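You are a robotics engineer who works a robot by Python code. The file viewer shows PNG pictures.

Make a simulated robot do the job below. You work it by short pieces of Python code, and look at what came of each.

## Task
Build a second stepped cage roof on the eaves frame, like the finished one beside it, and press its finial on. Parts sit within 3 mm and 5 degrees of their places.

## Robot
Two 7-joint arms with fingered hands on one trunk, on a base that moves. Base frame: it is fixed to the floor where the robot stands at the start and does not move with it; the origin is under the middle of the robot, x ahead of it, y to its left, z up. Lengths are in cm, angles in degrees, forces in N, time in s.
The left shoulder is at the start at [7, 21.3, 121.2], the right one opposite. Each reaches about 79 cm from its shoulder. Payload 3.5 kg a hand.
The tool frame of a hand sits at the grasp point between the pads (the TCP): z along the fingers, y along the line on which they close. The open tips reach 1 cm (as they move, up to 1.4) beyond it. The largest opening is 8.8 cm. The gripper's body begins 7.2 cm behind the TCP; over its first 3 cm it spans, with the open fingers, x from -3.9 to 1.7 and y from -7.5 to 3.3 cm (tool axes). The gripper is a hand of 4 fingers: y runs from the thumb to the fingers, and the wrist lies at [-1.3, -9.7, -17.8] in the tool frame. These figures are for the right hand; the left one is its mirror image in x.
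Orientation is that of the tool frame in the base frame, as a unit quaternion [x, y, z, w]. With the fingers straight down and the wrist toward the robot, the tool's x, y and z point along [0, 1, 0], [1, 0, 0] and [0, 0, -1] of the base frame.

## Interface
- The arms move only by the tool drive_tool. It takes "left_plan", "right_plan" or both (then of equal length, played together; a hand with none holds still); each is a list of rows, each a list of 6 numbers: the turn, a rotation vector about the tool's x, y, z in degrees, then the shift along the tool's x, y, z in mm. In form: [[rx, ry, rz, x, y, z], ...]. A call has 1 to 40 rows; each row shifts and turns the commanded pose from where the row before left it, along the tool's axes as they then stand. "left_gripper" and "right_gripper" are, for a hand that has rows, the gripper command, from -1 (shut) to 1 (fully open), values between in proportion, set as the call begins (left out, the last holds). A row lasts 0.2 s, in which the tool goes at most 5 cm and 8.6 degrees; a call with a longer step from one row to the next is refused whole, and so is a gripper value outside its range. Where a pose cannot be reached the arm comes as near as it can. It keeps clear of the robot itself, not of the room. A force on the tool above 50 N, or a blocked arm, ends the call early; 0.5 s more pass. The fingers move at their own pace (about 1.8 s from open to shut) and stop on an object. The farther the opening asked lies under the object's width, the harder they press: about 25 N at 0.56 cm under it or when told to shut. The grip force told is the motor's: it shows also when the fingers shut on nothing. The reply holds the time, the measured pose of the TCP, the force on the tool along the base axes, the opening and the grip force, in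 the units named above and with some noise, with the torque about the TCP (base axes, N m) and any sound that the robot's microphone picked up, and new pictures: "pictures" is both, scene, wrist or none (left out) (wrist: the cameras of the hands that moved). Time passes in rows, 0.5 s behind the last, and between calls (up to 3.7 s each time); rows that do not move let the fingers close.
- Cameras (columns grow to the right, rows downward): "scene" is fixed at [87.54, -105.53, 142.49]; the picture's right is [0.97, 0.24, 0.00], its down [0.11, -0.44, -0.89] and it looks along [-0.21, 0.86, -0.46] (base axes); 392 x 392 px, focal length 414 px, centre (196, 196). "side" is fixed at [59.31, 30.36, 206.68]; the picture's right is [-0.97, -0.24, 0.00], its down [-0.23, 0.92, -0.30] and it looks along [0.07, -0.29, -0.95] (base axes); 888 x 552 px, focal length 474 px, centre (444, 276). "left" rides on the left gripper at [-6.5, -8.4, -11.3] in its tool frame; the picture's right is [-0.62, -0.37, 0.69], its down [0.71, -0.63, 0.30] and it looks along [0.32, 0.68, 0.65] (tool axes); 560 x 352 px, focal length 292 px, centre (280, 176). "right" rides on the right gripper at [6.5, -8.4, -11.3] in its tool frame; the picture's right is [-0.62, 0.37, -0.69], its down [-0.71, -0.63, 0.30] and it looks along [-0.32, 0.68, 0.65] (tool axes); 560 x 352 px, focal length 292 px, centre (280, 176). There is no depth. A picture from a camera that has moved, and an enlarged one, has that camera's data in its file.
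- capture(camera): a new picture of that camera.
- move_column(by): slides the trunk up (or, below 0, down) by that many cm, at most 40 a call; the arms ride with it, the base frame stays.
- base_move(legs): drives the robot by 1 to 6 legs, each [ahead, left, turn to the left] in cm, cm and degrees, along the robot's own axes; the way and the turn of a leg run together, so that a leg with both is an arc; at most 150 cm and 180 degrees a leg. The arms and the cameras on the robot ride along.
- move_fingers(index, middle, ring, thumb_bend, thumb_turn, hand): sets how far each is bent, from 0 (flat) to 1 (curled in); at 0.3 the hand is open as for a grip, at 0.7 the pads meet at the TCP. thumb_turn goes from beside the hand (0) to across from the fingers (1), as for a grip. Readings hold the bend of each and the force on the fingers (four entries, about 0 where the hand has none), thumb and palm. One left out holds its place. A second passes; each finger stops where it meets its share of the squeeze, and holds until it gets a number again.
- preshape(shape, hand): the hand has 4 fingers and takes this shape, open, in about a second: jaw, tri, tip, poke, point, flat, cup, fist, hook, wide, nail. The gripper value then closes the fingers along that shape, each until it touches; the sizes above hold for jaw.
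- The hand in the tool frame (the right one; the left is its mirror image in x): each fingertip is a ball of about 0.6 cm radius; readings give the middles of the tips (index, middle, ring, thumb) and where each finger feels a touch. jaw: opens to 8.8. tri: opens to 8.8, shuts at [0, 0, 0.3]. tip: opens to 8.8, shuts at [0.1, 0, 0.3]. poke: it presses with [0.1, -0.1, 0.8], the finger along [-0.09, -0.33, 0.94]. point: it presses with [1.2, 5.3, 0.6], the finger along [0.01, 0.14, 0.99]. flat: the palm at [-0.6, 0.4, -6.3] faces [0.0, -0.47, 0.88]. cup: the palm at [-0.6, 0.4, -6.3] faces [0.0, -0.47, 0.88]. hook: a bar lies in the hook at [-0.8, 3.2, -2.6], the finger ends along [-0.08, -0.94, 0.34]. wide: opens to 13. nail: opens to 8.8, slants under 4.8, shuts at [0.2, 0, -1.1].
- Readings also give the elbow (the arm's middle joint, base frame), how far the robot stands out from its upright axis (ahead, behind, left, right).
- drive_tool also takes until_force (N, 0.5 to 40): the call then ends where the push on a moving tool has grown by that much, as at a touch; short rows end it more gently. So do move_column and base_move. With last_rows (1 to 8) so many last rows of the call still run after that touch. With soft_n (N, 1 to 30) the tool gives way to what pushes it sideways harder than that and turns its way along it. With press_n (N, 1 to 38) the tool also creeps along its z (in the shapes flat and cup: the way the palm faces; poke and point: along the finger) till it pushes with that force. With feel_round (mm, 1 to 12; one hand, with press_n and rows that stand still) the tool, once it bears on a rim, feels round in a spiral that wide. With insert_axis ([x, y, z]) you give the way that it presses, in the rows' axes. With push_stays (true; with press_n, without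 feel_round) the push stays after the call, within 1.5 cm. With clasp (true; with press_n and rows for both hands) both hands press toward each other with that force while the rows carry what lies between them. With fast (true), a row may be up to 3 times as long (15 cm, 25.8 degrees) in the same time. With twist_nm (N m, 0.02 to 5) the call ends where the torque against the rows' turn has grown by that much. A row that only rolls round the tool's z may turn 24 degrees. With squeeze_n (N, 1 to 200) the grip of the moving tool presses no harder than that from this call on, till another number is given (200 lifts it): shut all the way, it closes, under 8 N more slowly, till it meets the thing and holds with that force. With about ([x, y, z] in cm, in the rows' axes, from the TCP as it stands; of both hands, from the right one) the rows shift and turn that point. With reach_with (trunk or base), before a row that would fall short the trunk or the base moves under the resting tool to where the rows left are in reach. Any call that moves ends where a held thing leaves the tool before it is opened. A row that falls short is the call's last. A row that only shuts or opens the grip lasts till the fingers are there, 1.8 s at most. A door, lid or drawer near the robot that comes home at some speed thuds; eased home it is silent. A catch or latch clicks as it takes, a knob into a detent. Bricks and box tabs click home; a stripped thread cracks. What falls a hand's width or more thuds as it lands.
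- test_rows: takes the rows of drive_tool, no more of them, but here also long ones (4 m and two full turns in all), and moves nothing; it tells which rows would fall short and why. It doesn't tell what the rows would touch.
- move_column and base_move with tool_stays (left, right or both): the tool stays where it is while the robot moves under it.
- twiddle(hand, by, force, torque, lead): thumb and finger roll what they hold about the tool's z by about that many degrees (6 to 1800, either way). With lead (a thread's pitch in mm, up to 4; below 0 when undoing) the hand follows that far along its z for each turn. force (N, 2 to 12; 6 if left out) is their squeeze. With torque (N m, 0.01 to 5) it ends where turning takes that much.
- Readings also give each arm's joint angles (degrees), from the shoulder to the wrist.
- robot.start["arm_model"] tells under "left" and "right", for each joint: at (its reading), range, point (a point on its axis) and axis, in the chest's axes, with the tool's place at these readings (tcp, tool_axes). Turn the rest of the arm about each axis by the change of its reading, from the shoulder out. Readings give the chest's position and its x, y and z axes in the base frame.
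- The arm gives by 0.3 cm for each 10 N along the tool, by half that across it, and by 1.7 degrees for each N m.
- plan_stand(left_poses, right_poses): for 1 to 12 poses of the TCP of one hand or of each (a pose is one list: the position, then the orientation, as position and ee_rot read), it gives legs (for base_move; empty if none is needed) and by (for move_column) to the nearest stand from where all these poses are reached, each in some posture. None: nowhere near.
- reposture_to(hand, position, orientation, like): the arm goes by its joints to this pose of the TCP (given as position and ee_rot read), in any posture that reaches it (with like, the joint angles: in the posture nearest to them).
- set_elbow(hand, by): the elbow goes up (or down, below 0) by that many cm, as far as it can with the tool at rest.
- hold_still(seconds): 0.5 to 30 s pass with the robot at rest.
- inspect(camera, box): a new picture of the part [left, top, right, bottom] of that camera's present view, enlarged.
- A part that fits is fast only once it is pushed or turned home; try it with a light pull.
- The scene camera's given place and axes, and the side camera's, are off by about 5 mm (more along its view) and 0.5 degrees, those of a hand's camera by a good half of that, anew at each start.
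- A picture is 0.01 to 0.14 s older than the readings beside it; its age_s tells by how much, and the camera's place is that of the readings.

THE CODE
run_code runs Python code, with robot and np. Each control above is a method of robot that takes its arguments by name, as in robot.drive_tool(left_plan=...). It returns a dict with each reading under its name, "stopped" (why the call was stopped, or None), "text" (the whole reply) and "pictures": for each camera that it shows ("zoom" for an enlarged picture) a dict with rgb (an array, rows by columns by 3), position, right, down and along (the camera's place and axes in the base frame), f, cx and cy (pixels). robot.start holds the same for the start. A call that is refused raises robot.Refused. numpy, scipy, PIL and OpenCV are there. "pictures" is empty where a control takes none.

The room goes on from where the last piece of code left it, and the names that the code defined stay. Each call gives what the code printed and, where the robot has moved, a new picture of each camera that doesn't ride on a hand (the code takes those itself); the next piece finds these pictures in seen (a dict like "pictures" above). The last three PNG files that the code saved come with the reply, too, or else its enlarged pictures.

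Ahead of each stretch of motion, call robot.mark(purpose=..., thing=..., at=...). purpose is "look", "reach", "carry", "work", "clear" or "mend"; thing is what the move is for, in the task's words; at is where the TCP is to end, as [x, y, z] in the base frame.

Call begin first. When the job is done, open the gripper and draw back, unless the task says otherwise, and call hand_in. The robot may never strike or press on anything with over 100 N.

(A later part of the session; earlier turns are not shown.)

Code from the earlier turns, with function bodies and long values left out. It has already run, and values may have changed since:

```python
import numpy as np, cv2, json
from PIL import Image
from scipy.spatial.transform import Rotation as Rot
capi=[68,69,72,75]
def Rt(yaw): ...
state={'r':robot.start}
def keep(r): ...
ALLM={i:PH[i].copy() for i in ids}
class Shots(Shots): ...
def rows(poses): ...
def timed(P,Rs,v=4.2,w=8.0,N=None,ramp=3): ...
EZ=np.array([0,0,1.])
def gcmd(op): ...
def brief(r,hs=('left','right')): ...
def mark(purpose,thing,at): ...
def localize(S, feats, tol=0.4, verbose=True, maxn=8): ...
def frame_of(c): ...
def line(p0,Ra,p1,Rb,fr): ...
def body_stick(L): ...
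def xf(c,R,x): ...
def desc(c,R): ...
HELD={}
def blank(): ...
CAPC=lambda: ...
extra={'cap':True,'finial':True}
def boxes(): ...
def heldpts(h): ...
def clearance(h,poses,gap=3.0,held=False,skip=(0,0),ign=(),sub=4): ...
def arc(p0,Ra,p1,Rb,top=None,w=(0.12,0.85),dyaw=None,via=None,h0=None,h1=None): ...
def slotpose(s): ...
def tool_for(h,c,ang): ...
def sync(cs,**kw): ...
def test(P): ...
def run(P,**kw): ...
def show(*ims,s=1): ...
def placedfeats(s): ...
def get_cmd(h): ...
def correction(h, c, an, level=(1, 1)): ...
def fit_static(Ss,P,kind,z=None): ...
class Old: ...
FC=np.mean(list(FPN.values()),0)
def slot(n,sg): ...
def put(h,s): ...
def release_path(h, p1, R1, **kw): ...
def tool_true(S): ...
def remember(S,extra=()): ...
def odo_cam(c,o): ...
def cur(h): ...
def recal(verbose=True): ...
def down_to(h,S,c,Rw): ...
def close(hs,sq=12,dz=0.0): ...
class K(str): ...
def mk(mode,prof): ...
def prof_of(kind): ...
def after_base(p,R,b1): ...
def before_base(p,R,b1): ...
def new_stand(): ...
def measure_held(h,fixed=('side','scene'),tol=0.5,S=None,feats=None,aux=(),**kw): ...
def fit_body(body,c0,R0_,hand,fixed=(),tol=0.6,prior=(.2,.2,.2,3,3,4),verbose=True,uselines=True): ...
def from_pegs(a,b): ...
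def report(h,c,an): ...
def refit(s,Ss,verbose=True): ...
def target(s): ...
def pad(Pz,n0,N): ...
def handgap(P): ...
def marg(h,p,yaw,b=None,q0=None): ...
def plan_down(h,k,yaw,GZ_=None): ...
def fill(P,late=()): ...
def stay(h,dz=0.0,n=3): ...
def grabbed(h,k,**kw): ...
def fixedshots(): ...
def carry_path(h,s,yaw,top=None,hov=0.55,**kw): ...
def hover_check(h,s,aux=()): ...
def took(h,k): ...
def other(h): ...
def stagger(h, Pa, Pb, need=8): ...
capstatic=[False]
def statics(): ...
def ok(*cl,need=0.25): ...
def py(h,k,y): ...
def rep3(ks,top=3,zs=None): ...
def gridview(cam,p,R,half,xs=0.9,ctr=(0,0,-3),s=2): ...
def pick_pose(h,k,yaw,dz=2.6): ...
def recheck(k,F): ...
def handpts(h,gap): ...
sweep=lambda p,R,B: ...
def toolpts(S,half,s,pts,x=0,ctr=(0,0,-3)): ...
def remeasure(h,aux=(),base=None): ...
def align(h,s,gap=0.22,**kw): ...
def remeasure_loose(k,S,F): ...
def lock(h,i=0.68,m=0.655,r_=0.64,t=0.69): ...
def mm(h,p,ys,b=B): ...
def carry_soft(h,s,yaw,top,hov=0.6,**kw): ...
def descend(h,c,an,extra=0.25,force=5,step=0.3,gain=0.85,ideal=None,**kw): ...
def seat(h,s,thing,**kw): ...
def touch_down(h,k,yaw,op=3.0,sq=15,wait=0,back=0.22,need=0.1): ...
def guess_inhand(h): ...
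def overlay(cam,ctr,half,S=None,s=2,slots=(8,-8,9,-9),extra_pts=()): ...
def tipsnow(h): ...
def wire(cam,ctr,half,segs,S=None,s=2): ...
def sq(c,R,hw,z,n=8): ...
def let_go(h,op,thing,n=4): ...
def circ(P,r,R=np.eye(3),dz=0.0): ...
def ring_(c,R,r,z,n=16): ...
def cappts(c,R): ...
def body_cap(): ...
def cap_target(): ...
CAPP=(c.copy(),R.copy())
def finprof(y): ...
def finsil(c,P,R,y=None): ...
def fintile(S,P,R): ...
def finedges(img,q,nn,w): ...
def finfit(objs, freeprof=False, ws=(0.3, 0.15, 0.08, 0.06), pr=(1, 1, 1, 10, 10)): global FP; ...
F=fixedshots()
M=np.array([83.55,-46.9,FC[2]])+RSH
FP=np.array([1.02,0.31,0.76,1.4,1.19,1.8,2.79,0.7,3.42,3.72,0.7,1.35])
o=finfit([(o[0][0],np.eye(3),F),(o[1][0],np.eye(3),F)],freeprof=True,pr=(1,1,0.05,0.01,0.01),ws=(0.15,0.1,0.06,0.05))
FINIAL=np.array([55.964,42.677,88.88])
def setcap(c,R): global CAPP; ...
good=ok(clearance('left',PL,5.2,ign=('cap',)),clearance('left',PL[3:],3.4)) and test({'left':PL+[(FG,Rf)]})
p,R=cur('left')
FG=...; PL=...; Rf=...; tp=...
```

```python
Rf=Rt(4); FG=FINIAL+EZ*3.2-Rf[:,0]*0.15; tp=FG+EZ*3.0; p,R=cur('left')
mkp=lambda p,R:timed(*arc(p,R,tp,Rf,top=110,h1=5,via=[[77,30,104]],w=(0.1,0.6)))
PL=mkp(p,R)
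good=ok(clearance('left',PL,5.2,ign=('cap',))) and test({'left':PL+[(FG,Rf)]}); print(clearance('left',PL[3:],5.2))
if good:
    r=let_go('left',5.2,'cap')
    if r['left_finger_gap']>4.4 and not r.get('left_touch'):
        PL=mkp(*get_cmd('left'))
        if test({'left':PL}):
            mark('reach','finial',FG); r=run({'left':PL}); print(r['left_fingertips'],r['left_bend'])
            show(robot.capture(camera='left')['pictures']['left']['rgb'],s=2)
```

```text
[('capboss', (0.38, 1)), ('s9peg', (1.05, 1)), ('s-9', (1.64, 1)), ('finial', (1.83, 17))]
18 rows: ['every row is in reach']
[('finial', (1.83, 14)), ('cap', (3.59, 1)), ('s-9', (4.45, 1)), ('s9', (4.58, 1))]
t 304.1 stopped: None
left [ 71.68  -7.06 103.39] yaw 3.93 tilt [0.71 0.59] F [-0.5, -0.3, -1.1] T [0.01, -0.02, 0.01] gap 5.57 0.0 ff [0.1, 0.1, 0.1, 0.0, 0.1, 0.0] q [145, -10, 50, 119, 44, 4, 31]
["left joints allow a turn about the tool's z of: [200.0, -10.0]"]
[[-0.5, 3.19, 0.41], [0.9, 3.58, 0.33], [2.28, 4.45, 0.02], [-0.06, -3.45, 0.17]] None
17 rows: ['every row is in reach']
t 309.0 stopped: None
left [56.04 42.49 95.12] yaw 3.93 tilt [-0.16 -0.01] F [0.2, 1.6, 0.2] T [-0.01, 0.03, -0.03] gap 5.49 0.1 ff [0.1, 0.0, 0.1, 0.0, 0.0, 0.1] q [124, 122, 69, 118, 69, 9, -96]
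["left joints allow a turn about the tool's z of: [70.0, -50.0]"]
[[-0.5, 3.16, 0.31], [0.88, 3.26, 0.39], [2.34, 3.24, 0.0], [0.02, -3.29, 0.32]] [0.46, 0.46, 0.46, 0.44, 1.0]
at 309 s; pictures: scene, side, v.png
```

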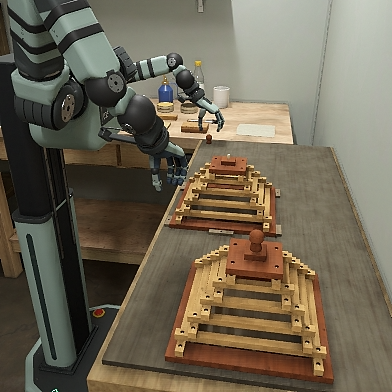

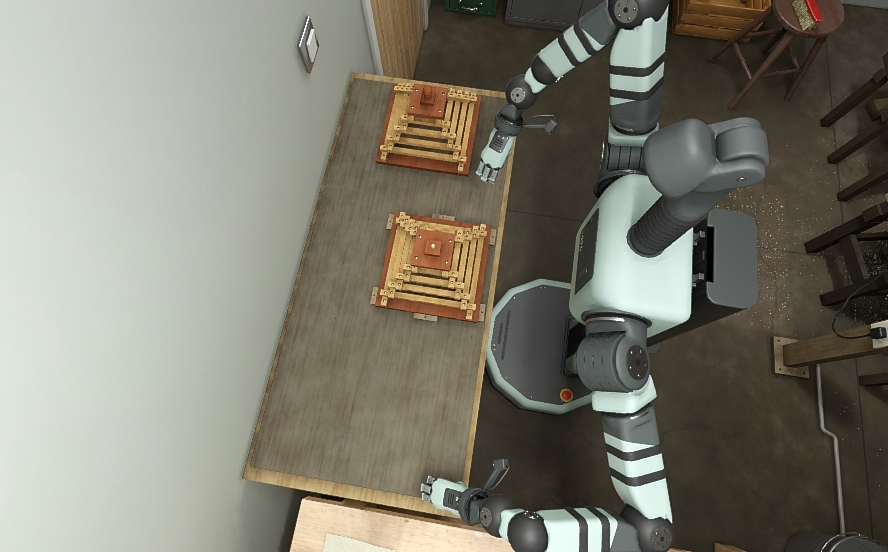

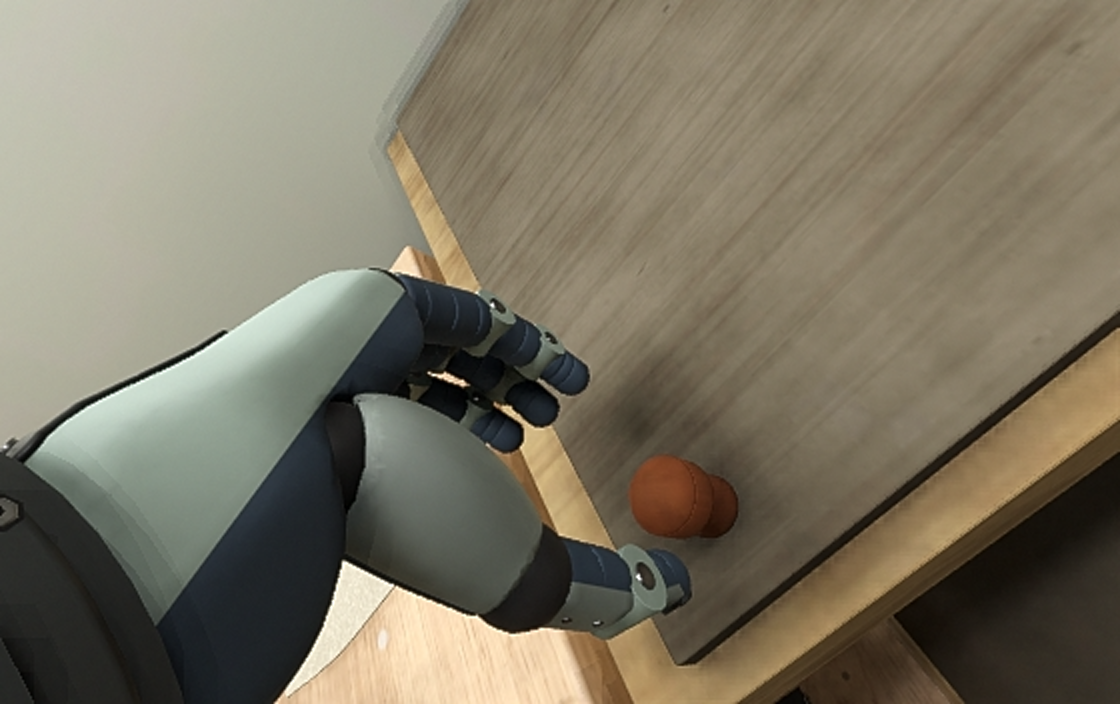

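```python
F=fixedshots(); SR=Shots('right'); capstatic[0]=False; localize(SR,statics(),0.5,verbose=False)
bC=body_cap(); SR2=Shots('right'); SR2.static=SR.static; SR2.dp=SR.dp.copy()
c,R=fit_body(bC,CAPP[0],CAPP[1],SR2,F,0.4,uselines=False); print(desc(c,R),(c-FC).round(2)); setcap(c,R)
S=Shots('left'); S.static=[]; p,R=tool_true(S)
o=finfit([(FINIAL,np.eye(3),[S])],pr=(1,1,0.02,0.01,0.01)); print(o[0][0]-FINIAL,'in tool',R.T@(o[0][0]-p)); FINL=o[0][0]
a,cz=wire('scene',FINIAL+EZ*4,14,[p+R@(np.array(t)+np.array([0,0,0.55])) for t in state['r']['left_fingertips']]); Image.fromarray(a).save('a.png')
print(state['r']['left_elbow'] if 'left_elbow' in state['r'] else [k for k in state['r'] if 'elbow' in k])
```

```text
fit rih+- rih-+ rih-- ripeg sih++ sih+- sih-+ sih-- sipeg sch++ sch+- sch-+ sch-- scpeg | lines 0 static 3 med 0.84 sd [0.003 0.003 0.003 0.045 0.037 0.039] dp [-0.08 -0.15  0.09 -0.1   0.    0.08]
c [ 71.999  -6.97  101.983] yaw 5.20 pitch 0.03 roll -0.01 [ 0.07  0.11 11.91]
  fin [('le', 0, 32), ('le', 1, 46)] med 0.2 sd [0.026 0.026 0.056 0.02  0.02 ]
[-0.16764451  0.02318201 -0.02900538] in tool [ 0.07879239 -0.27396054  6.26249275]
[21.26, 38.47, 113.08]
at 309 s; pictures: v.png, a.png
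```

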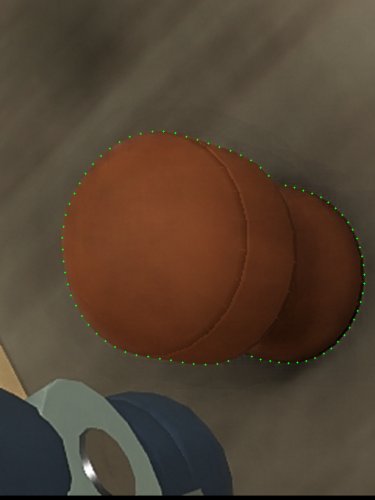

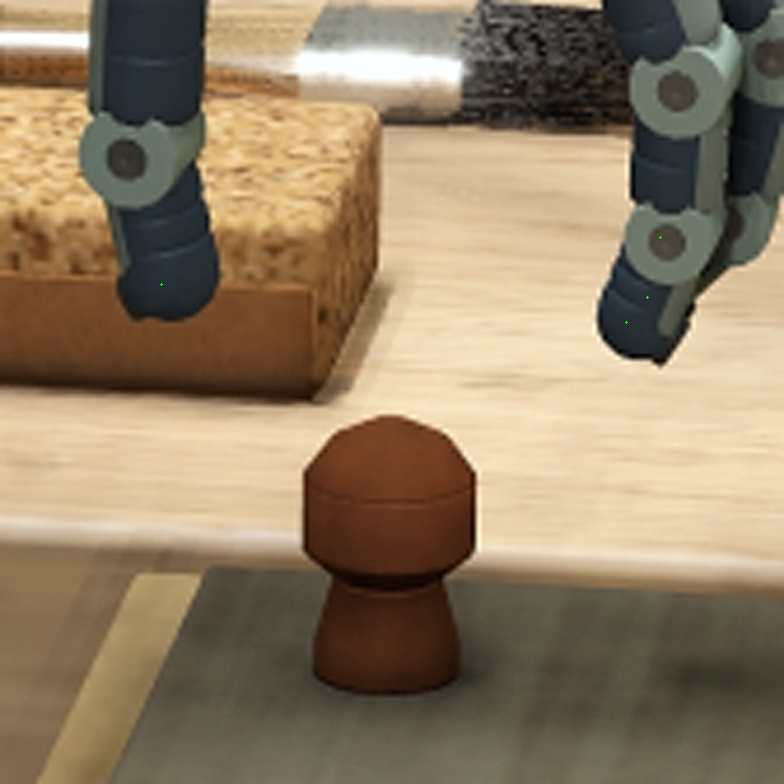

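```python
p,R=tool_true(S); Rf=Rt(4); FG=FINL-Rf@np.array([0.17,-0.03,3.05])
Pz=line(p,R,FG,Rf,[(.6,.1),(1,.3),(1,.55),(1,.78),(1,.93),(1,1)])
if test({'left':Pz}):
    r=run({'left':Pz},left_gripper=gcmd(3.5),squeeze_n=22); print(r['left_fingertips'],r['left_bend'])
    S=Shots('left'); p,R=tool_true(S); o=finfit([(FINL,np.eye(3),[S])],pr=(1,1,0.02,0.01,0.01)); print(o[0][0]-FINIAL,'in tool',R.T@(o[0][0]-p))
    a,cz=wire('scene',FINIAL+EZ*3,14,[p+R@(np.array(t)+np.array([0,0,0.45])) for t in state['r']['left_fingertips']]); Image.fromarray(a).save('a.png')
```

```text
6 rows: ['every row is in reach']
t 310.6 stopped: None
left [55.56 42.48 91.8 ] yaw 3.93 tilt [-0.16 -0.01] F [-0.5, -0.1, -0.1] T [-0.04, -0.02, 0.0] gap 3.45 0.1 ff [0.1, 0.1, 0.0, 0.0, 0.1, 0.0] q [124, 124, 63, 116, 62, 11, -101]
["left joints allow a turn about the tool's z of: [70.0, -50.0]"]
[[-0.53, 2.26, 0.26], [0.99, 2.27, 0.25], [2.33, 2.37, 0.07], [0.03, -2.43, 0.26]] [0.54, 0.55, 0.54, 0.54, 1.0]
  fin [('le', 0, 33), ('le', 1, 47)] med 0.19 sd [0.026 0.024 0.042 0.02  0.02 ]
[-0.09412211  0.02070777  0.02857917] in tool [0.15802879 0.10480303 3.09255832]
at 311 s; pictures: scene, side, v.png, a.png
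```

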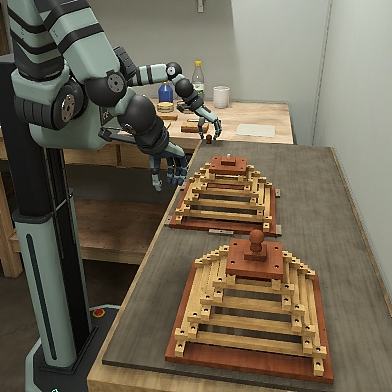

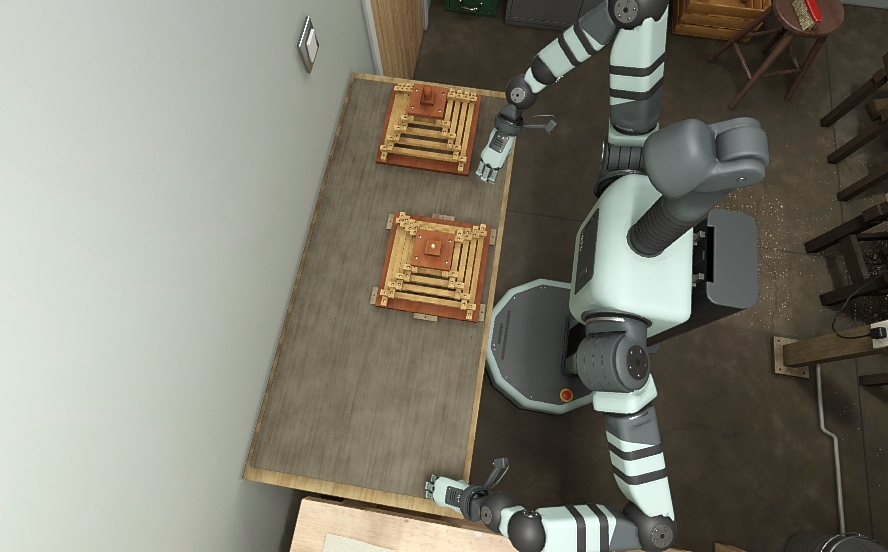

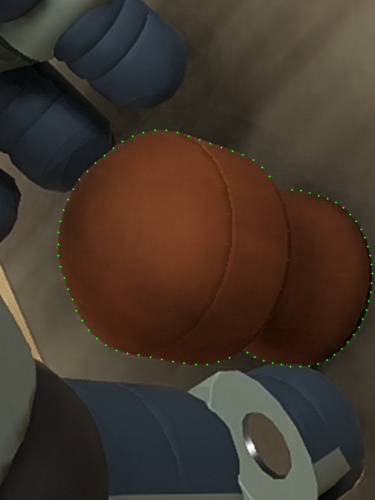

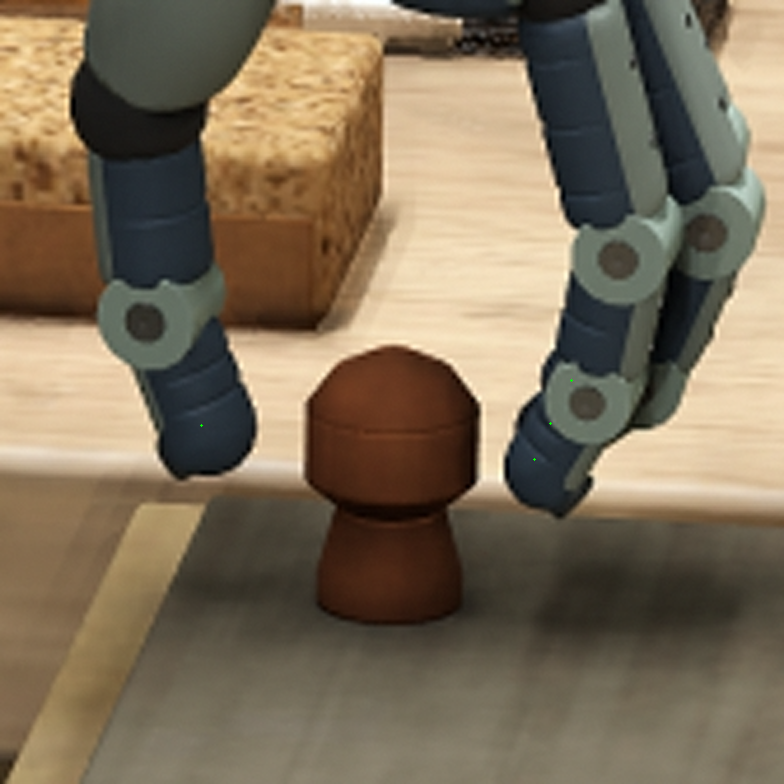

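```python
r=keep(robot.move_fingers(hand='left',index=0.635,middle=0.635,thumb_bend=0.67)); brief(r,['left']); print(r['left_bend'],r['left_fingertips'],r['left_touch'])
S=Shots('left'); p,R=tool_true(S); o=finfit([(o[0][0],np.eye(3),[S])],pr=(1,1,0.1,10,10)); print('in tool',R.T@(o[0][0]-p),'axis',np.degrees(R.T@o[0][1][:,2])[:2].round(1))
a,cz=wire('scene',FINIAL+EZ*3,14,[]); Image.fromarray(a).save('a.png')
```

```text
t 311.8 stopped: None
left [55.73 42.4  91.99] yaw 3.93 tilt [-0.16 -0.01] F [0.3, -0.7, 1.4] T [0.01, -0.01, -0.02] gap 1.42 13.1 ff [6.1, 7.9, 0.1, 0.0, 12.6, 0.0] q [124, 124, 63, 116, 62, 11, -101]
[0.61, 0.61, 0.54, 0.67, 1.0] [[-0.48, 1.56, 0.41], [0.96, 1.35, 0.47], [2.33, 2.37, 0.07], [-0.09, -1.38, 0.43]] [[-0.33, 1.14, 0.4], [0.78, 1.21, 0.55], None, [-0.07, -1.11, 0.38]]
  fin [('le', 0, 24), ('le', 1, 28)] med 0.12 sd [0.07  0.062 0.162 1.144 1.634]
in tool [0.15364737 0.05883989 3.12606936] axis [ 0.1 -0.2]
at 312 s; pictures: scene, side, v.png, a.png
```

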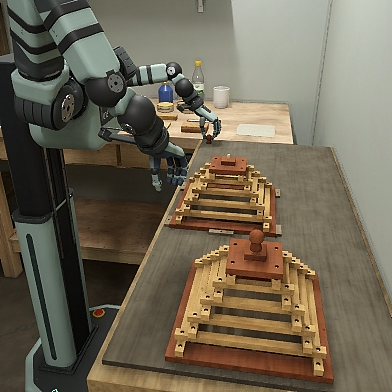

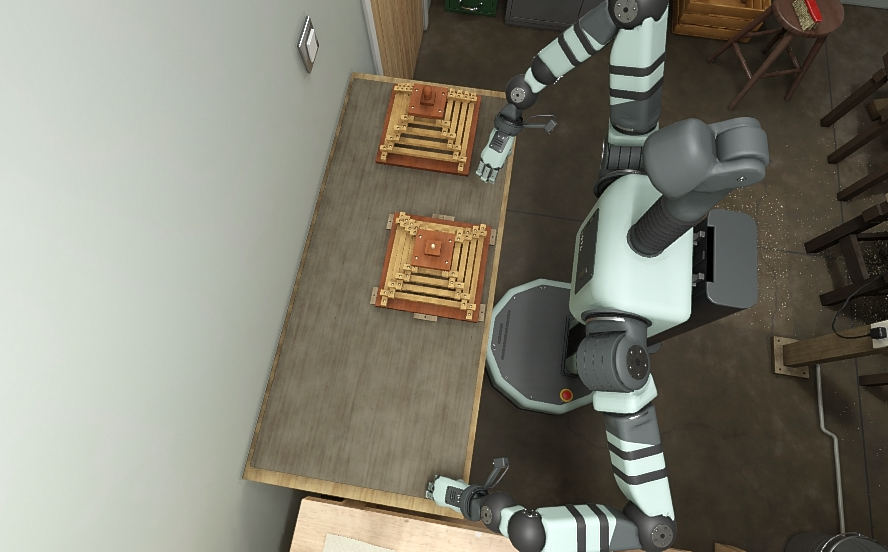

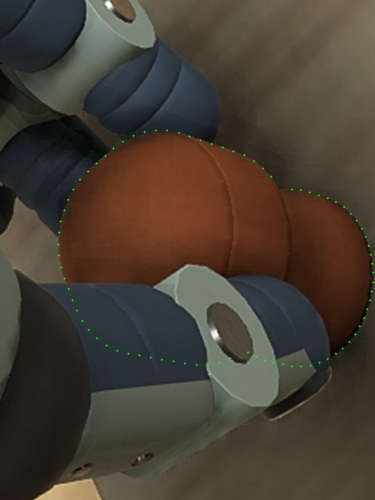

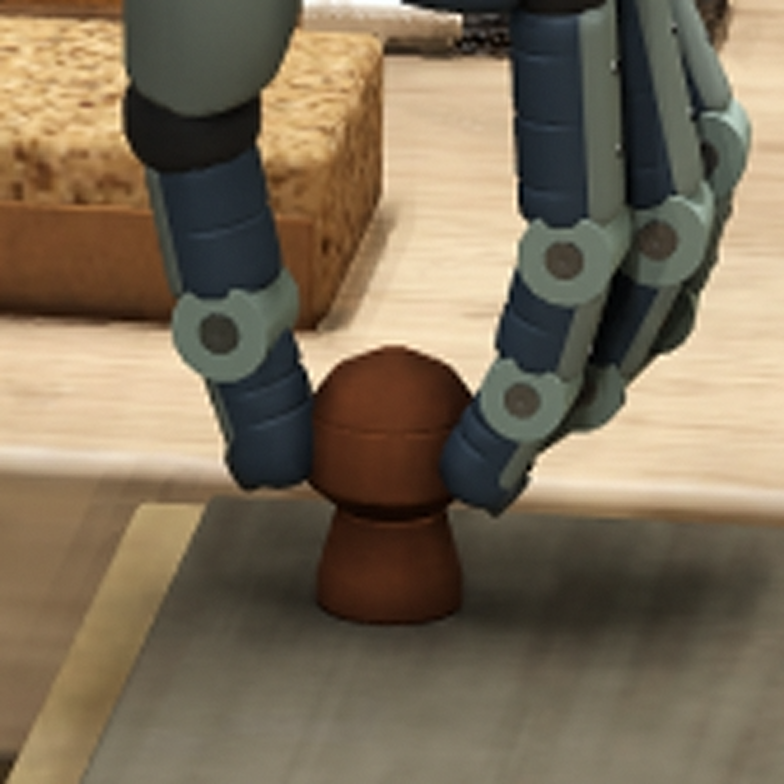

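```python
extra['finial']=False
p,R=tool_true(S); HELD['left']=dict(k='finial',p=R.T@(o[0][0]-p),R=R.T@o[0][1],pts=np.array([[np.cos(a),np.sin(a),0,0] for a in np.arange(8)*np.pi/4]+[[0,0,0,0]]))
PEG=CAPP[0]+EZ*1.2; PEG[2]=103.21; tR=Rt(2); tp=PEG+EZ*1.9-tR@HELD['left']['p']; p,R=get_cmd('left')
PL=[(p,R),(p+EZ*0.3,R)]+timed(*arc(p+EZ*0.9,R,tp,tR,top=114,h0=8,via=[[79,30,108]],w=(0.4,0.9)))
if ok(clearance('left',PL,2.4,held=True,skip=(1.5,0))) and handgap({'left':PL,'right':[cur('right')]*len(PL)})>6 and test({'left':PL+[(tp-EZ*2.5,tR)]}):
    mark('carry','finial',tp); r=run({'left':PL}); print(r['left_fingertips'],r['left_touch'])
    capstatic[0]=True
    S=Shots('left'); localize(S,statics(),0.5); SR=Shots('right'); localize(SR,statics(),0.5); F=fixedshots(); p,R=tool_true(S); H=HELD['left']
    o=finfit([(p+R@H['p'],R@H['R'],[S,F[1],SR])]); print('in tool',R.T@(o[0][0]-p),'base-peg',(o[0][0]-PEG).round(2),'axis',np.degrees(o[0][1][:2,2]).round(1))
    a,cz=wire('scene',PEG+EZ*2.5,18,[]); Image.fromarray(a).save('a.png')
```

```text
[('cappeg', (0.53, 20)), ('mat', (1.61, 3)), ('capboss', (1.92, 20)), ('cap', (3.12, 20))]
21 rows: ['every row is in reach']
t 316.9 stopped: None
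left [ 71.59  -7.08 108.3 ] yaw 1.82 tilt [0.16 0.  ] F [0.2, -0.1, -0.2] T [-0.01, -0.01, 0.0] gap 1.41 12.4 ff [5.7, 7.8, 0.0, 0.0, 11.5, 0.1] q [133, 5, 71, 116, 69, 3, 18]
["left joints allow a turn about the tool's z of: [190.0, -40.0]"]
[[-0.48, 1.56, 0.41], [0.96, 1.35, 0.47], [2.33, 2.37, 0.07], [-0.09, -1.38, 0.43]] [[-0.27, 1.22, 0.5], [0.79, 1.21, 0.51], None, [0.03, -0.96, 0.42]]
left dp [-0.046 -0.136 -0.047  0.097  0.116 -0.118] {'cap72': 0.8, 'cap75': 0.3, 'cap68': 1.3, 'scrr': 0.6, 'scrl': 0.8}
right dp [ 0.031  0.018  0.048 -0.084  0.036 -0.004] {'scrnr': 0.2, 'cap72': 0.3, 'scrr': 0.3, 'cap75': 0.3, 'cap68': 0.4, 'scrnl': 0.1}
  fin [('le', 0, 27), ('le', 1, 29), ('sc', 0, 47), ('sc', 1, 28), ('ri', 0, 47), ('ri', 1, 32)] med 0.27 sd [0.01  0.012 0.008 0.47  0.338]
in tool [0.10990665 0.0861218  3.1342001 ] base-peg [-0.12  0.12  2.01] axis [-0.3  1.8]
at 317 s; pictures: scene, side, v.png, a.png
```

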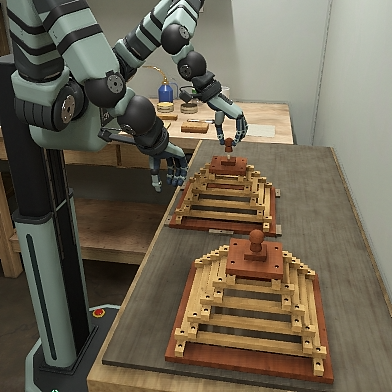

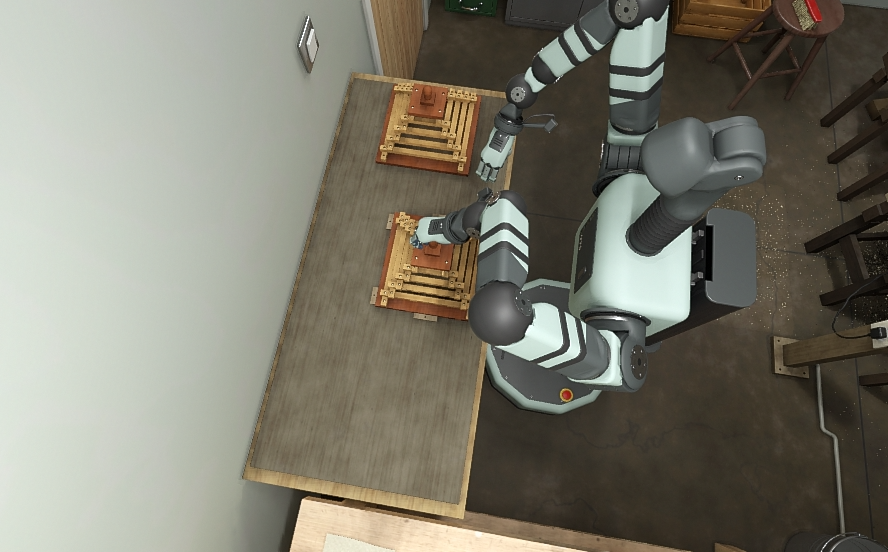

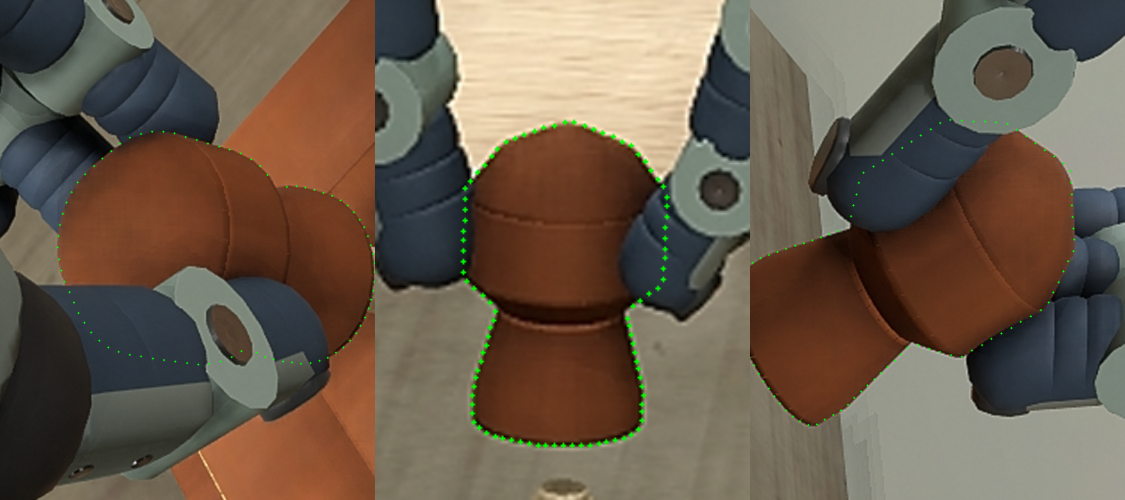

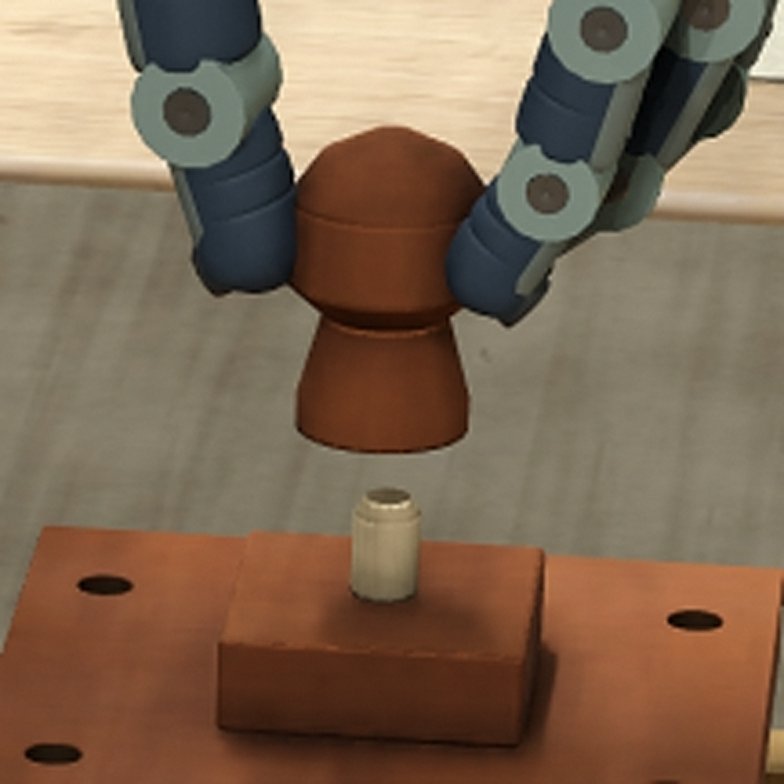

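```python
def fin_measure():
    global S,SR,F
    S=Shots('left'); SR=Shots('right'); F=fixedshots(); H=HELD['left']
    capstatic[0]=False; localize(SR,statics(),0.5,verbose=False)
    S.static=[]; c,R=fit_body(dict(f=body_cap()['f'][:4],ln=[]),CAPP[0],CAPP[1],SR,F,0.4,uselines=False,prior=(.2,.2,.03,.3,.3,1),verbose=False); setcap(c,R); print('  cap',desc(c,R),(c-FC).round(2))
    capstatic[0]=True; localize(S,statics(),0.5,verbose=False); p,R=tool_true(S)
    P_,R_=finfit([(p+R@H['p'],R@H['R'],[S,F[1],SR])])[0]; H['p']=R.T@(P_-p); H['R']=R.T@R_; H['world']=(P_,R_); H['tool']=(p,R)
    print('  in tool',H['p'].round(2),'base-boss',(P_-CAPP[0]-EZ*1.2).round(2),'axis',np.degrees(R_[:2,2]).round(1))
    a,cz=wire('scene',PEG+EZ*1.5,18,[]); Image.fromarray(a).save('a.png')
Pb,Rb=o[0]; p,R=tool_true(S); D=Rot.align_vectors([EZ],[Rb[:,2]])[0].as_matrix()
xy=Pb[:2]+(PEG[:2]-Pb[:2])*0.85; Pz=[(p,R)]
for z in[1.85,1.6,1.35,1.1,.85,.6,.35,.1,-.15,-.4]: Pz.append((np.array([xy[0],xy[1],PEG[2]+z])+D@(p-Pb),D@R))
HELD['left']['p']=R.T@(Pb-p); HELD['left']['R']=R.T@Rb
if test({'left':Pz}):
    mark('work','finial',Pz[-3][0]); r=run({'left':Pz},until_force=8); print(r['left_fingertips'],r['left_touch']); fin_measure()
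```

```text
10 rows: ['every row is in reach']
t 318.9 stopped: stopped in row 7 (left hand): the force on the tool changed by as much as was asked; the commanded pose now lies on the row's line, as far along as the tool got
left [ 72.06  -7.2  107.32] yaw 1.9 tilt [-0.12  1.86] F [-0.6, -0.2, 0.4] T [-0.01, -0.02, -0.02] gap 1.44 8.2 ff [3.9, 4.8, 0.0, 0.0, 7.9, 0.0] q [132, 2, 69, 114, 69, 3, 17]
["left joints allow a turn about the tool's z of: [190.0, -40.0]", "stopped in row 7 (left hand): the force on the tool changed by as much as was asked; the commanded pose now lies on the row's line, as far along as the tool got"]
[[-0.6, 1.74, 0.35], [0.96, 1.92, 0.31], [2.33, 2.37, 0.07], [0.35, -1.23, 0.2]] [[-0.32, 1.39, 0.22], [0.79, 1.5, 0.3], None, [0.28, -0.75, 0.19]]
  cap c [ 72.004  -6.967 101.983] yaw 5.22 pitch 0.00 roll 0.03 [ 0.07  0.11 11.91]
  fin [('le', 0, 27), ('le', 1, 34), ('sc', 0, 43), ('sc', 1, 30), ('ri', 0, 41), ('ri', 1, 36)] med 0.26 sd [0.01  0.014 0.01  0.484 0.38 ]
  in tool [0.37 0.27 2.93] base-boss [0.46 0.24 1.25] axis [ 4.1 -2.5]
at 319 s; pictures: scene, side, v.png, a.png
```

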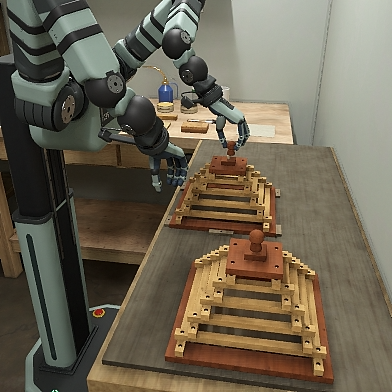

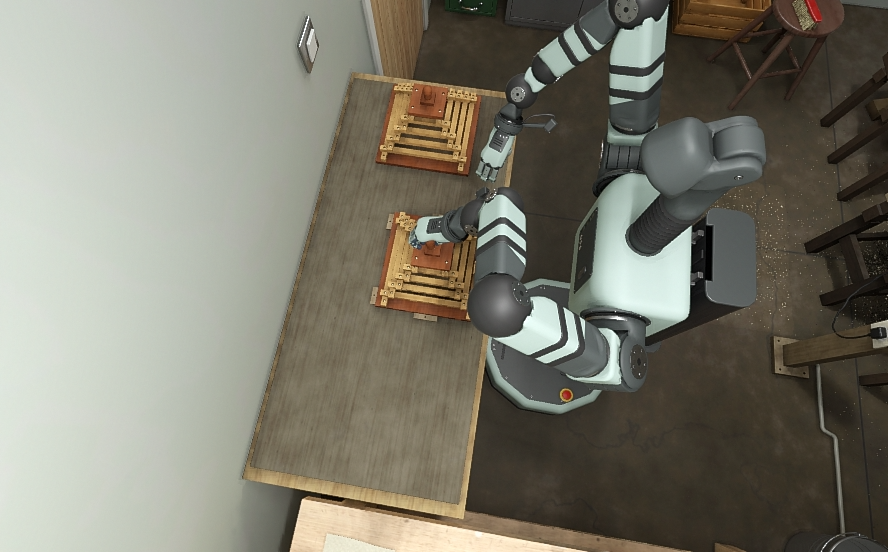

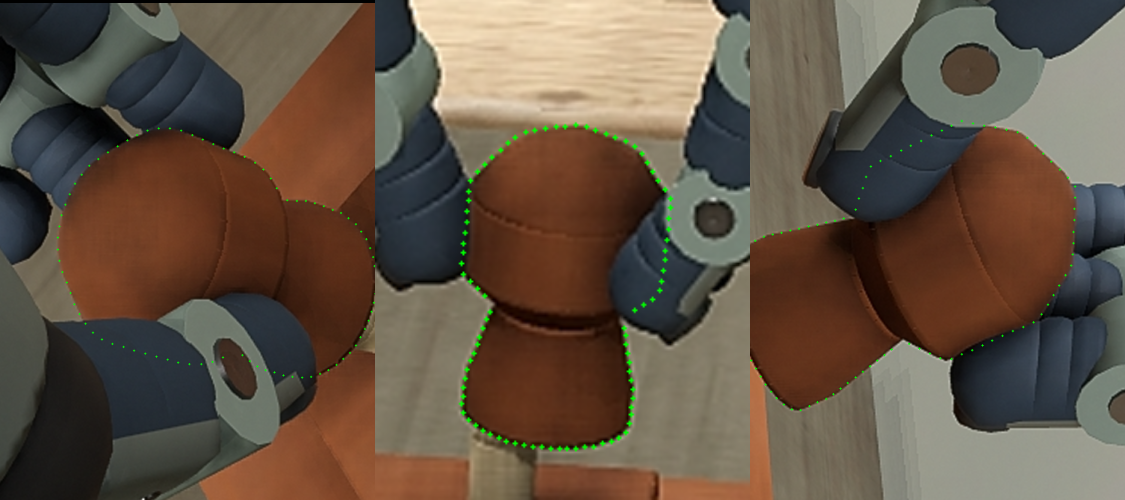

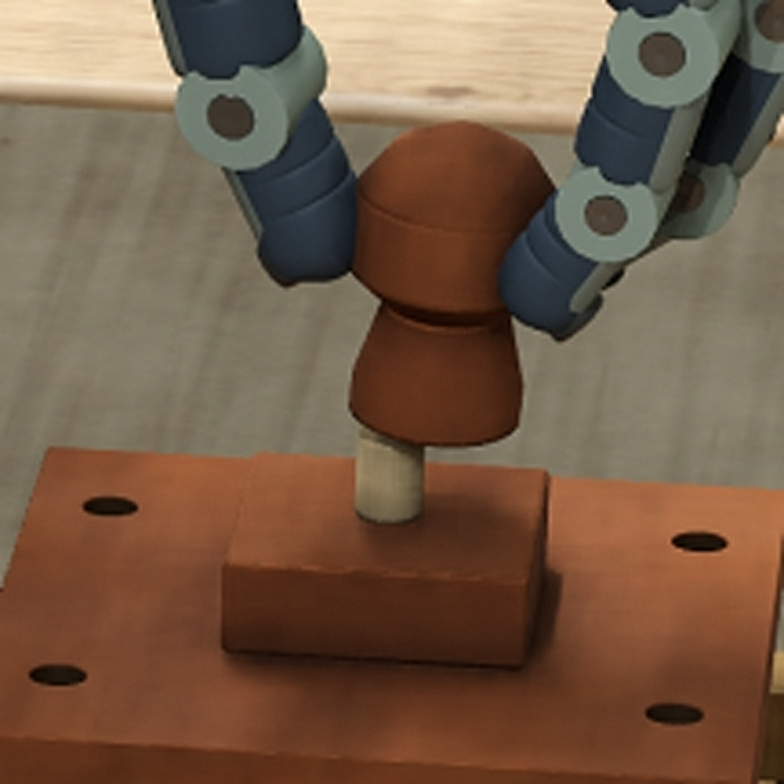

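```python
def fin_move(zs,gain=1.0,level=1.0,xyt=None,**kw):
    H=HELD['left']; Pb,Rb=H['world']; p,R=H['tool']; D=Rot.from_rotvec(Rot.align_vectors([EZ],[Rb[:,2]])[0].as_rotvec()*level); t=CAPP[0][:2] if xyt is None else xyt; Pz=[(p,R)]
    for f,z in zs:
        Df=Rot.from_rotvec(D.as_rotvec()*f).as_matrix(); xy=Pb[:2]+(t-Pb[:2])*gain*f; Pz.append((np.array([xy[0],xy[1],CAPP[0][2]+1.2+z])+Df@(p-Pb),Df@R))
    if test({'left':Pz}): return run({'left':Pz},**kw)
print('cmd-cur',(get_cmd('left')[0]-cur('left')[0]).round(2))
mark('mend','finial',HELD['left']['tool'][0]+np.array([-.6,-.1,.2]))
r=fin_move([(0.15,1.48),(0.7,1.52),(1,1.48),(1,1.48)]); print(r['left_fingertips'],r['left_touch']); fin_measure(); print('cmd-cur',(get_cmd('left')[0]-cur('left')[0]).round(2))
```

```text
cmd-cur [ 0.02 -0.11 -0.04]
4 rows: ['every row is in reach']
t 320.1 stopped: None
left [ 71.56  -7.38 107.68] yaw 1.92 tilt [ 3.49 -0.5 ] F [0.0, 0.2, 0.2] T [-0.02, 0.02, 0.01] gap 1.39 9.9 ff [3.9, 5.8, 0.1, 0.1, 9.3, 0.0] q [133, 3, 70, 119, 69, 8, 23]
["left joints allow a turn about the tool's z of: [190.0, -40.0]"]
[[-0.38, 1.47, 0.49], [0.82, 1.67, 0.21], [2.33, 2.37, 0.07], [-0.01, -1.31, 0.41]] [[-0.17, 1.13, 0.55], [0.77, 1.25, 0.32], None, [0.18, -0.87, 0.43]]
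  cap c [ 72.003  -6.966 101.983] yaw 5.21 pitch 0.00 roll 0.04 [ 0.07  0.11 11.91]
  fin [('le', 0, 22), ('le', 1, 29), ('sc', 0, 44), ('sc', 1, 28), ('ri', 0, 44), ('ri', 1, 31)] med 0.26 sd [0.01  0.014 0.008 0.43  0.368]
  in tool [0.56 0.21 3.09] base-boss [-0.07  0.15  1.37] axis [-3.3 -3.7]
cmd-cur [-0.1  -0.05 -0.2 ]
at 320 s; pictures: scene, side, v.png, a.png
```

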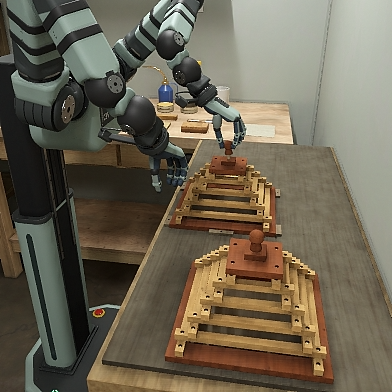

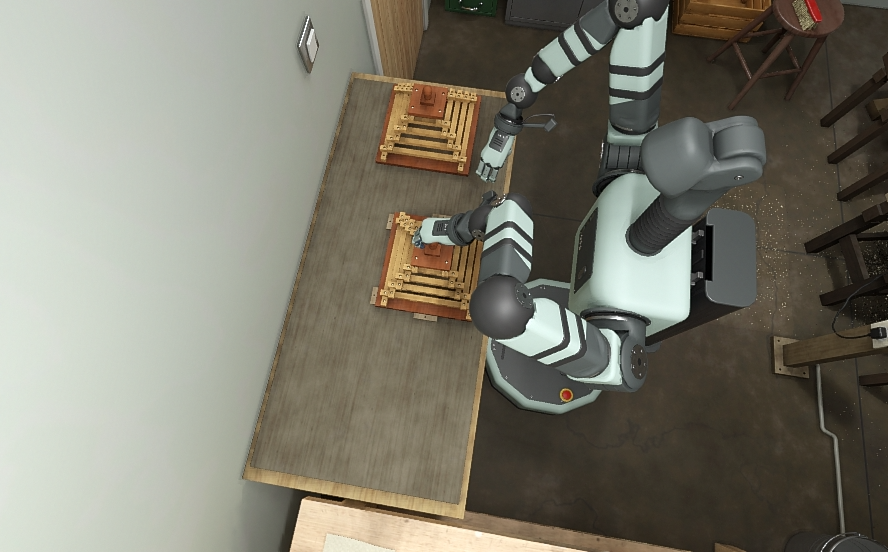

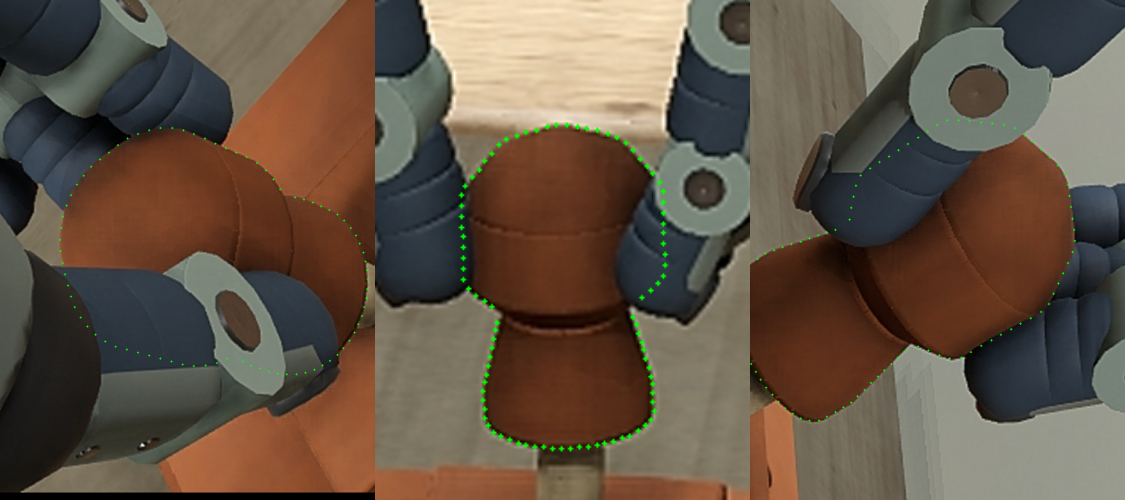

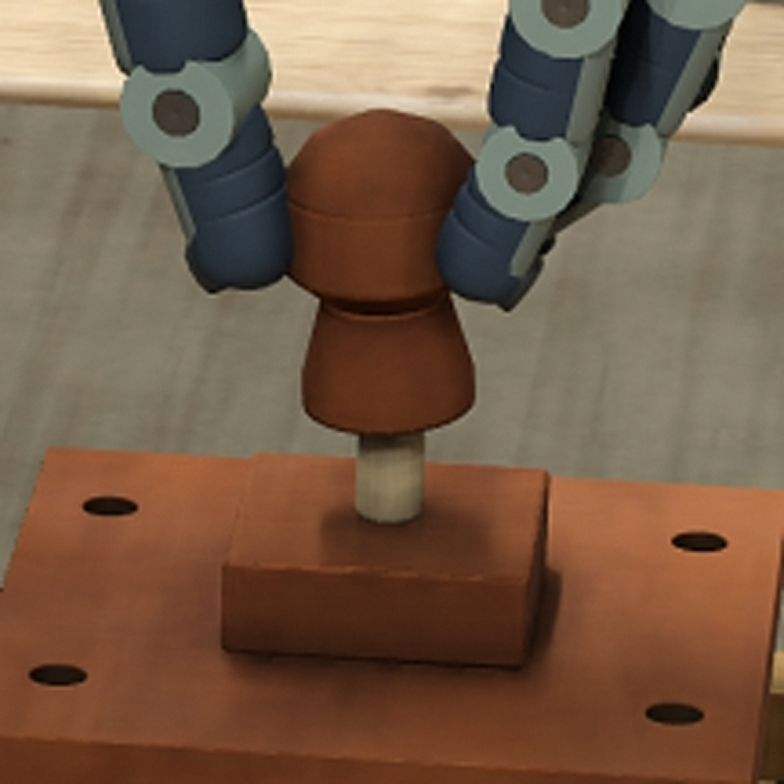

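```python
r=fin_move([(0.5,1.47),(1,1.47),(1,1.45)]); print(r['left_fingertips'],r['left_touch']); fin_measure(); print('cmd-cur',(get_cmd('left')[0]-cur('left')[0]).round(2))
```

```text
3 rows: ['every row is in reach']
t 321.1 stopped: None
left [ 71.69  -7.24 107.68] yaw 2.0 tilt [ 0.48 -3.96] F [0.1, -0.9, -0.8] T [0.03, -0.02, -0.01] gap 1.39 9.5 ff [3.9, 5.8, 0.1, 0.1, 9.3, 0.0] q [132, 7, 70, 118, 66, 6, 20]
["left joints allow a turn about the tool's z of: [200.0, -50.0]"]
[[-0.36, 1.62, 0.43], [0.82, 1.67, 0.21], [2.33, 2.37, 0.07], [-0.01, -1.31, 0.41]] [[-0.22, 1.17, 0.47], [0.8, 1.42, 0.34], None, [0.07, -0.91, 0.42]]
  cap c [ 72.004  -6.967 101.983] yaw 5.22 pitch 0.00 roll 0.03 [ 0.07  0.11 11.91]
  fin [('le', 0, 22), ('le', 1, 29), ('sc', 0, 44), ('sc', 1, 27), ('ri', 0, 44), ('ri', 1, 30)] med 0.2 sd [0.01  0.012 0.008 0.434 0.346]
  in tool [0.55 0.21 3.08] base-boss [0.11 0.09 1.44] axis [-0.3 -0.3]
cmd-cur [-0.02 -0.13 -0.06]
at 321 s; pictures: scene, side, v.png, a.png
```

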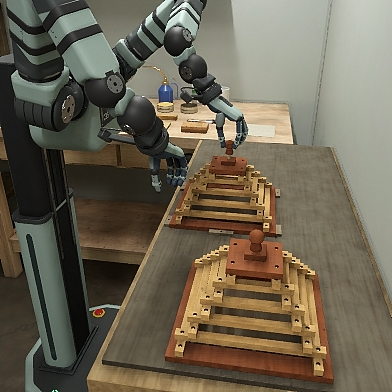

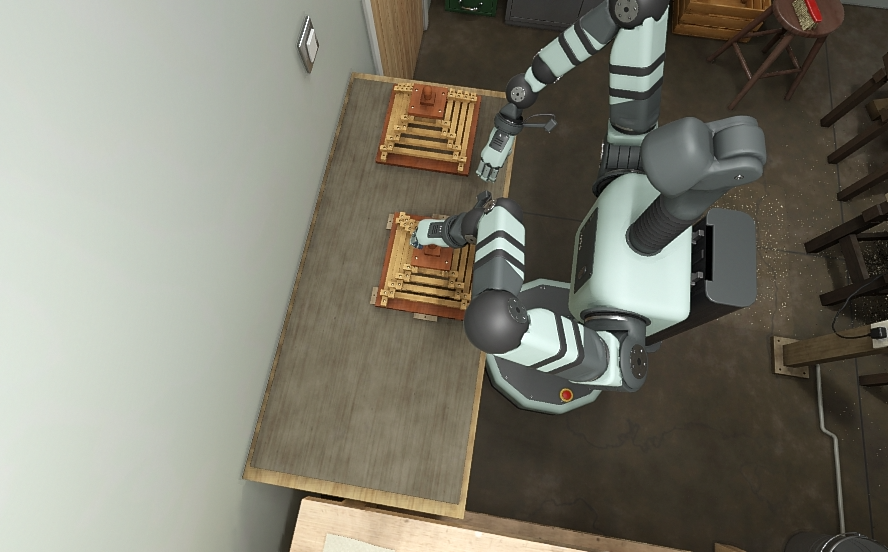

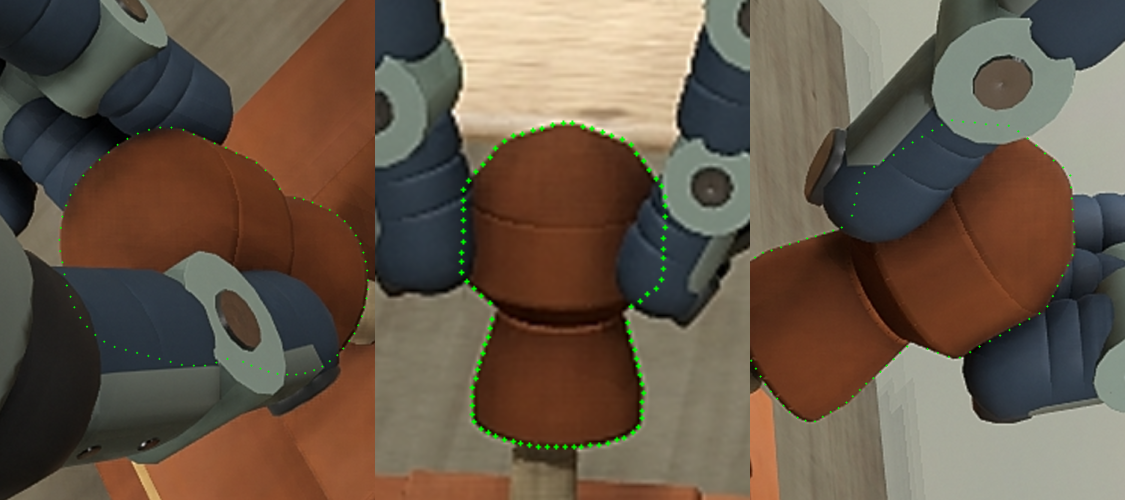

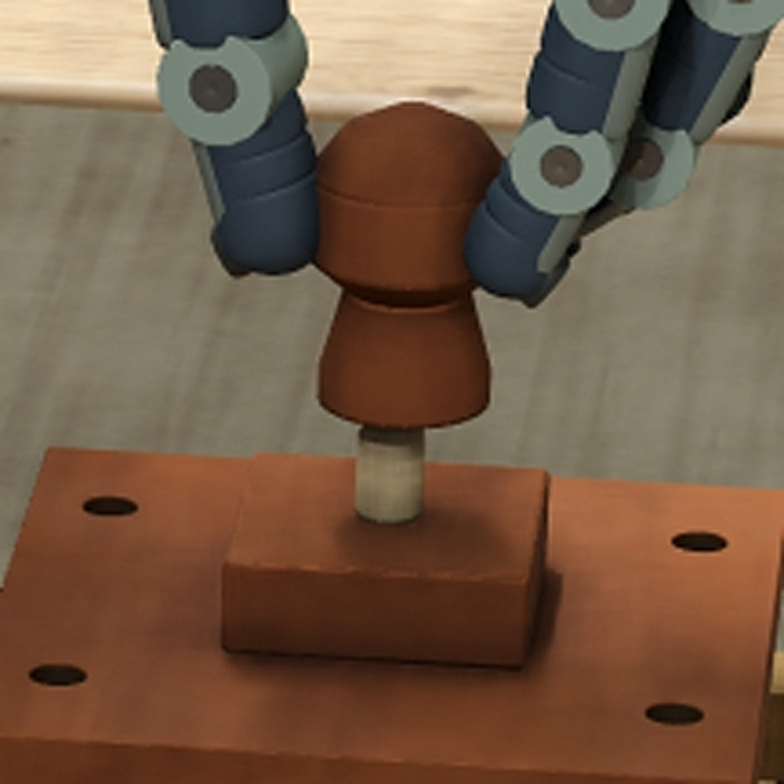

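```python
mark('work','finial',HELD['left']['tool'][0]-EZ*1.44)
r=fin_move([(1,1.42),(1,1.35)]+[(1,z) for z in np.arange(1.2,-0.31,-0.15)],level=0,xyt=CAPP[0][:2]+np.array([0,0.05]),until_force=4); print(r['left_fingertips'],r['left_touch']); fin_measure(); print('cmd-cur',(get_cmd('left')[0]-cur('left')[0]).round(2))
```

```text
13 rows: ['every row is in reach']
t 324.5 stopped: stopped in row 13 (left hand): the force on the tool changed by as much as was asked; the commanded pose now lies on the row's line, as far along as the tool got
left [ 71.5   -7.36 106.2 ] yaw 2.0 tilt [ 0.48 -3.96] F [0.1, 0.1, 1.8] T [0.04, 0.0, -0.02] gap 1.38 9.5 ff [4.1, 6.0, 0.0, 0.0, 9.1, 0.0] q [131, 6, 69, 119, 66, 8, 21]
["left joints allow a turn about the tool's z of: [200.0, -50.0]", 'heard: snap', "stopped in row 13 (left hand): the force on the tool changed by as much as was asked; the commanded pose now lies on the row's line, as far along as the tool got"]
[[-0.36, 1.62, 0.43], [0.82, 1.67, 0.21], [2.33, 2.37, 0.07], [-0.01, -1.31, 0.41]] [[-0.24, 1.3, 0.51], [0.81, 1.43, 0.23], None, [0.04, -0.83, 0.34]]
  cap c [ 71.91   -6.963 101.981] yaw 5.28 pitch -0.00 roll 0.03 [-0.02  0.11 11.91]
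  fin [('le', 0, 22), ('le', 1, 25), ('sc', 0, 38), ('sc', 1, 27), ('ri', 0, 42), ('ri', 1, 30)] med 0.27 sd [0.01  0.014 0.01  0.454 0.376]
  in tool [0.56 0.24 3.07] base-boss [0.01 0.01 0.03] axis [ 0.1 -0.1]
cmd-cur [ 0.07 -0.08 -0.08]
at 324 s; pictures: scene, side, v.png, a.png
```

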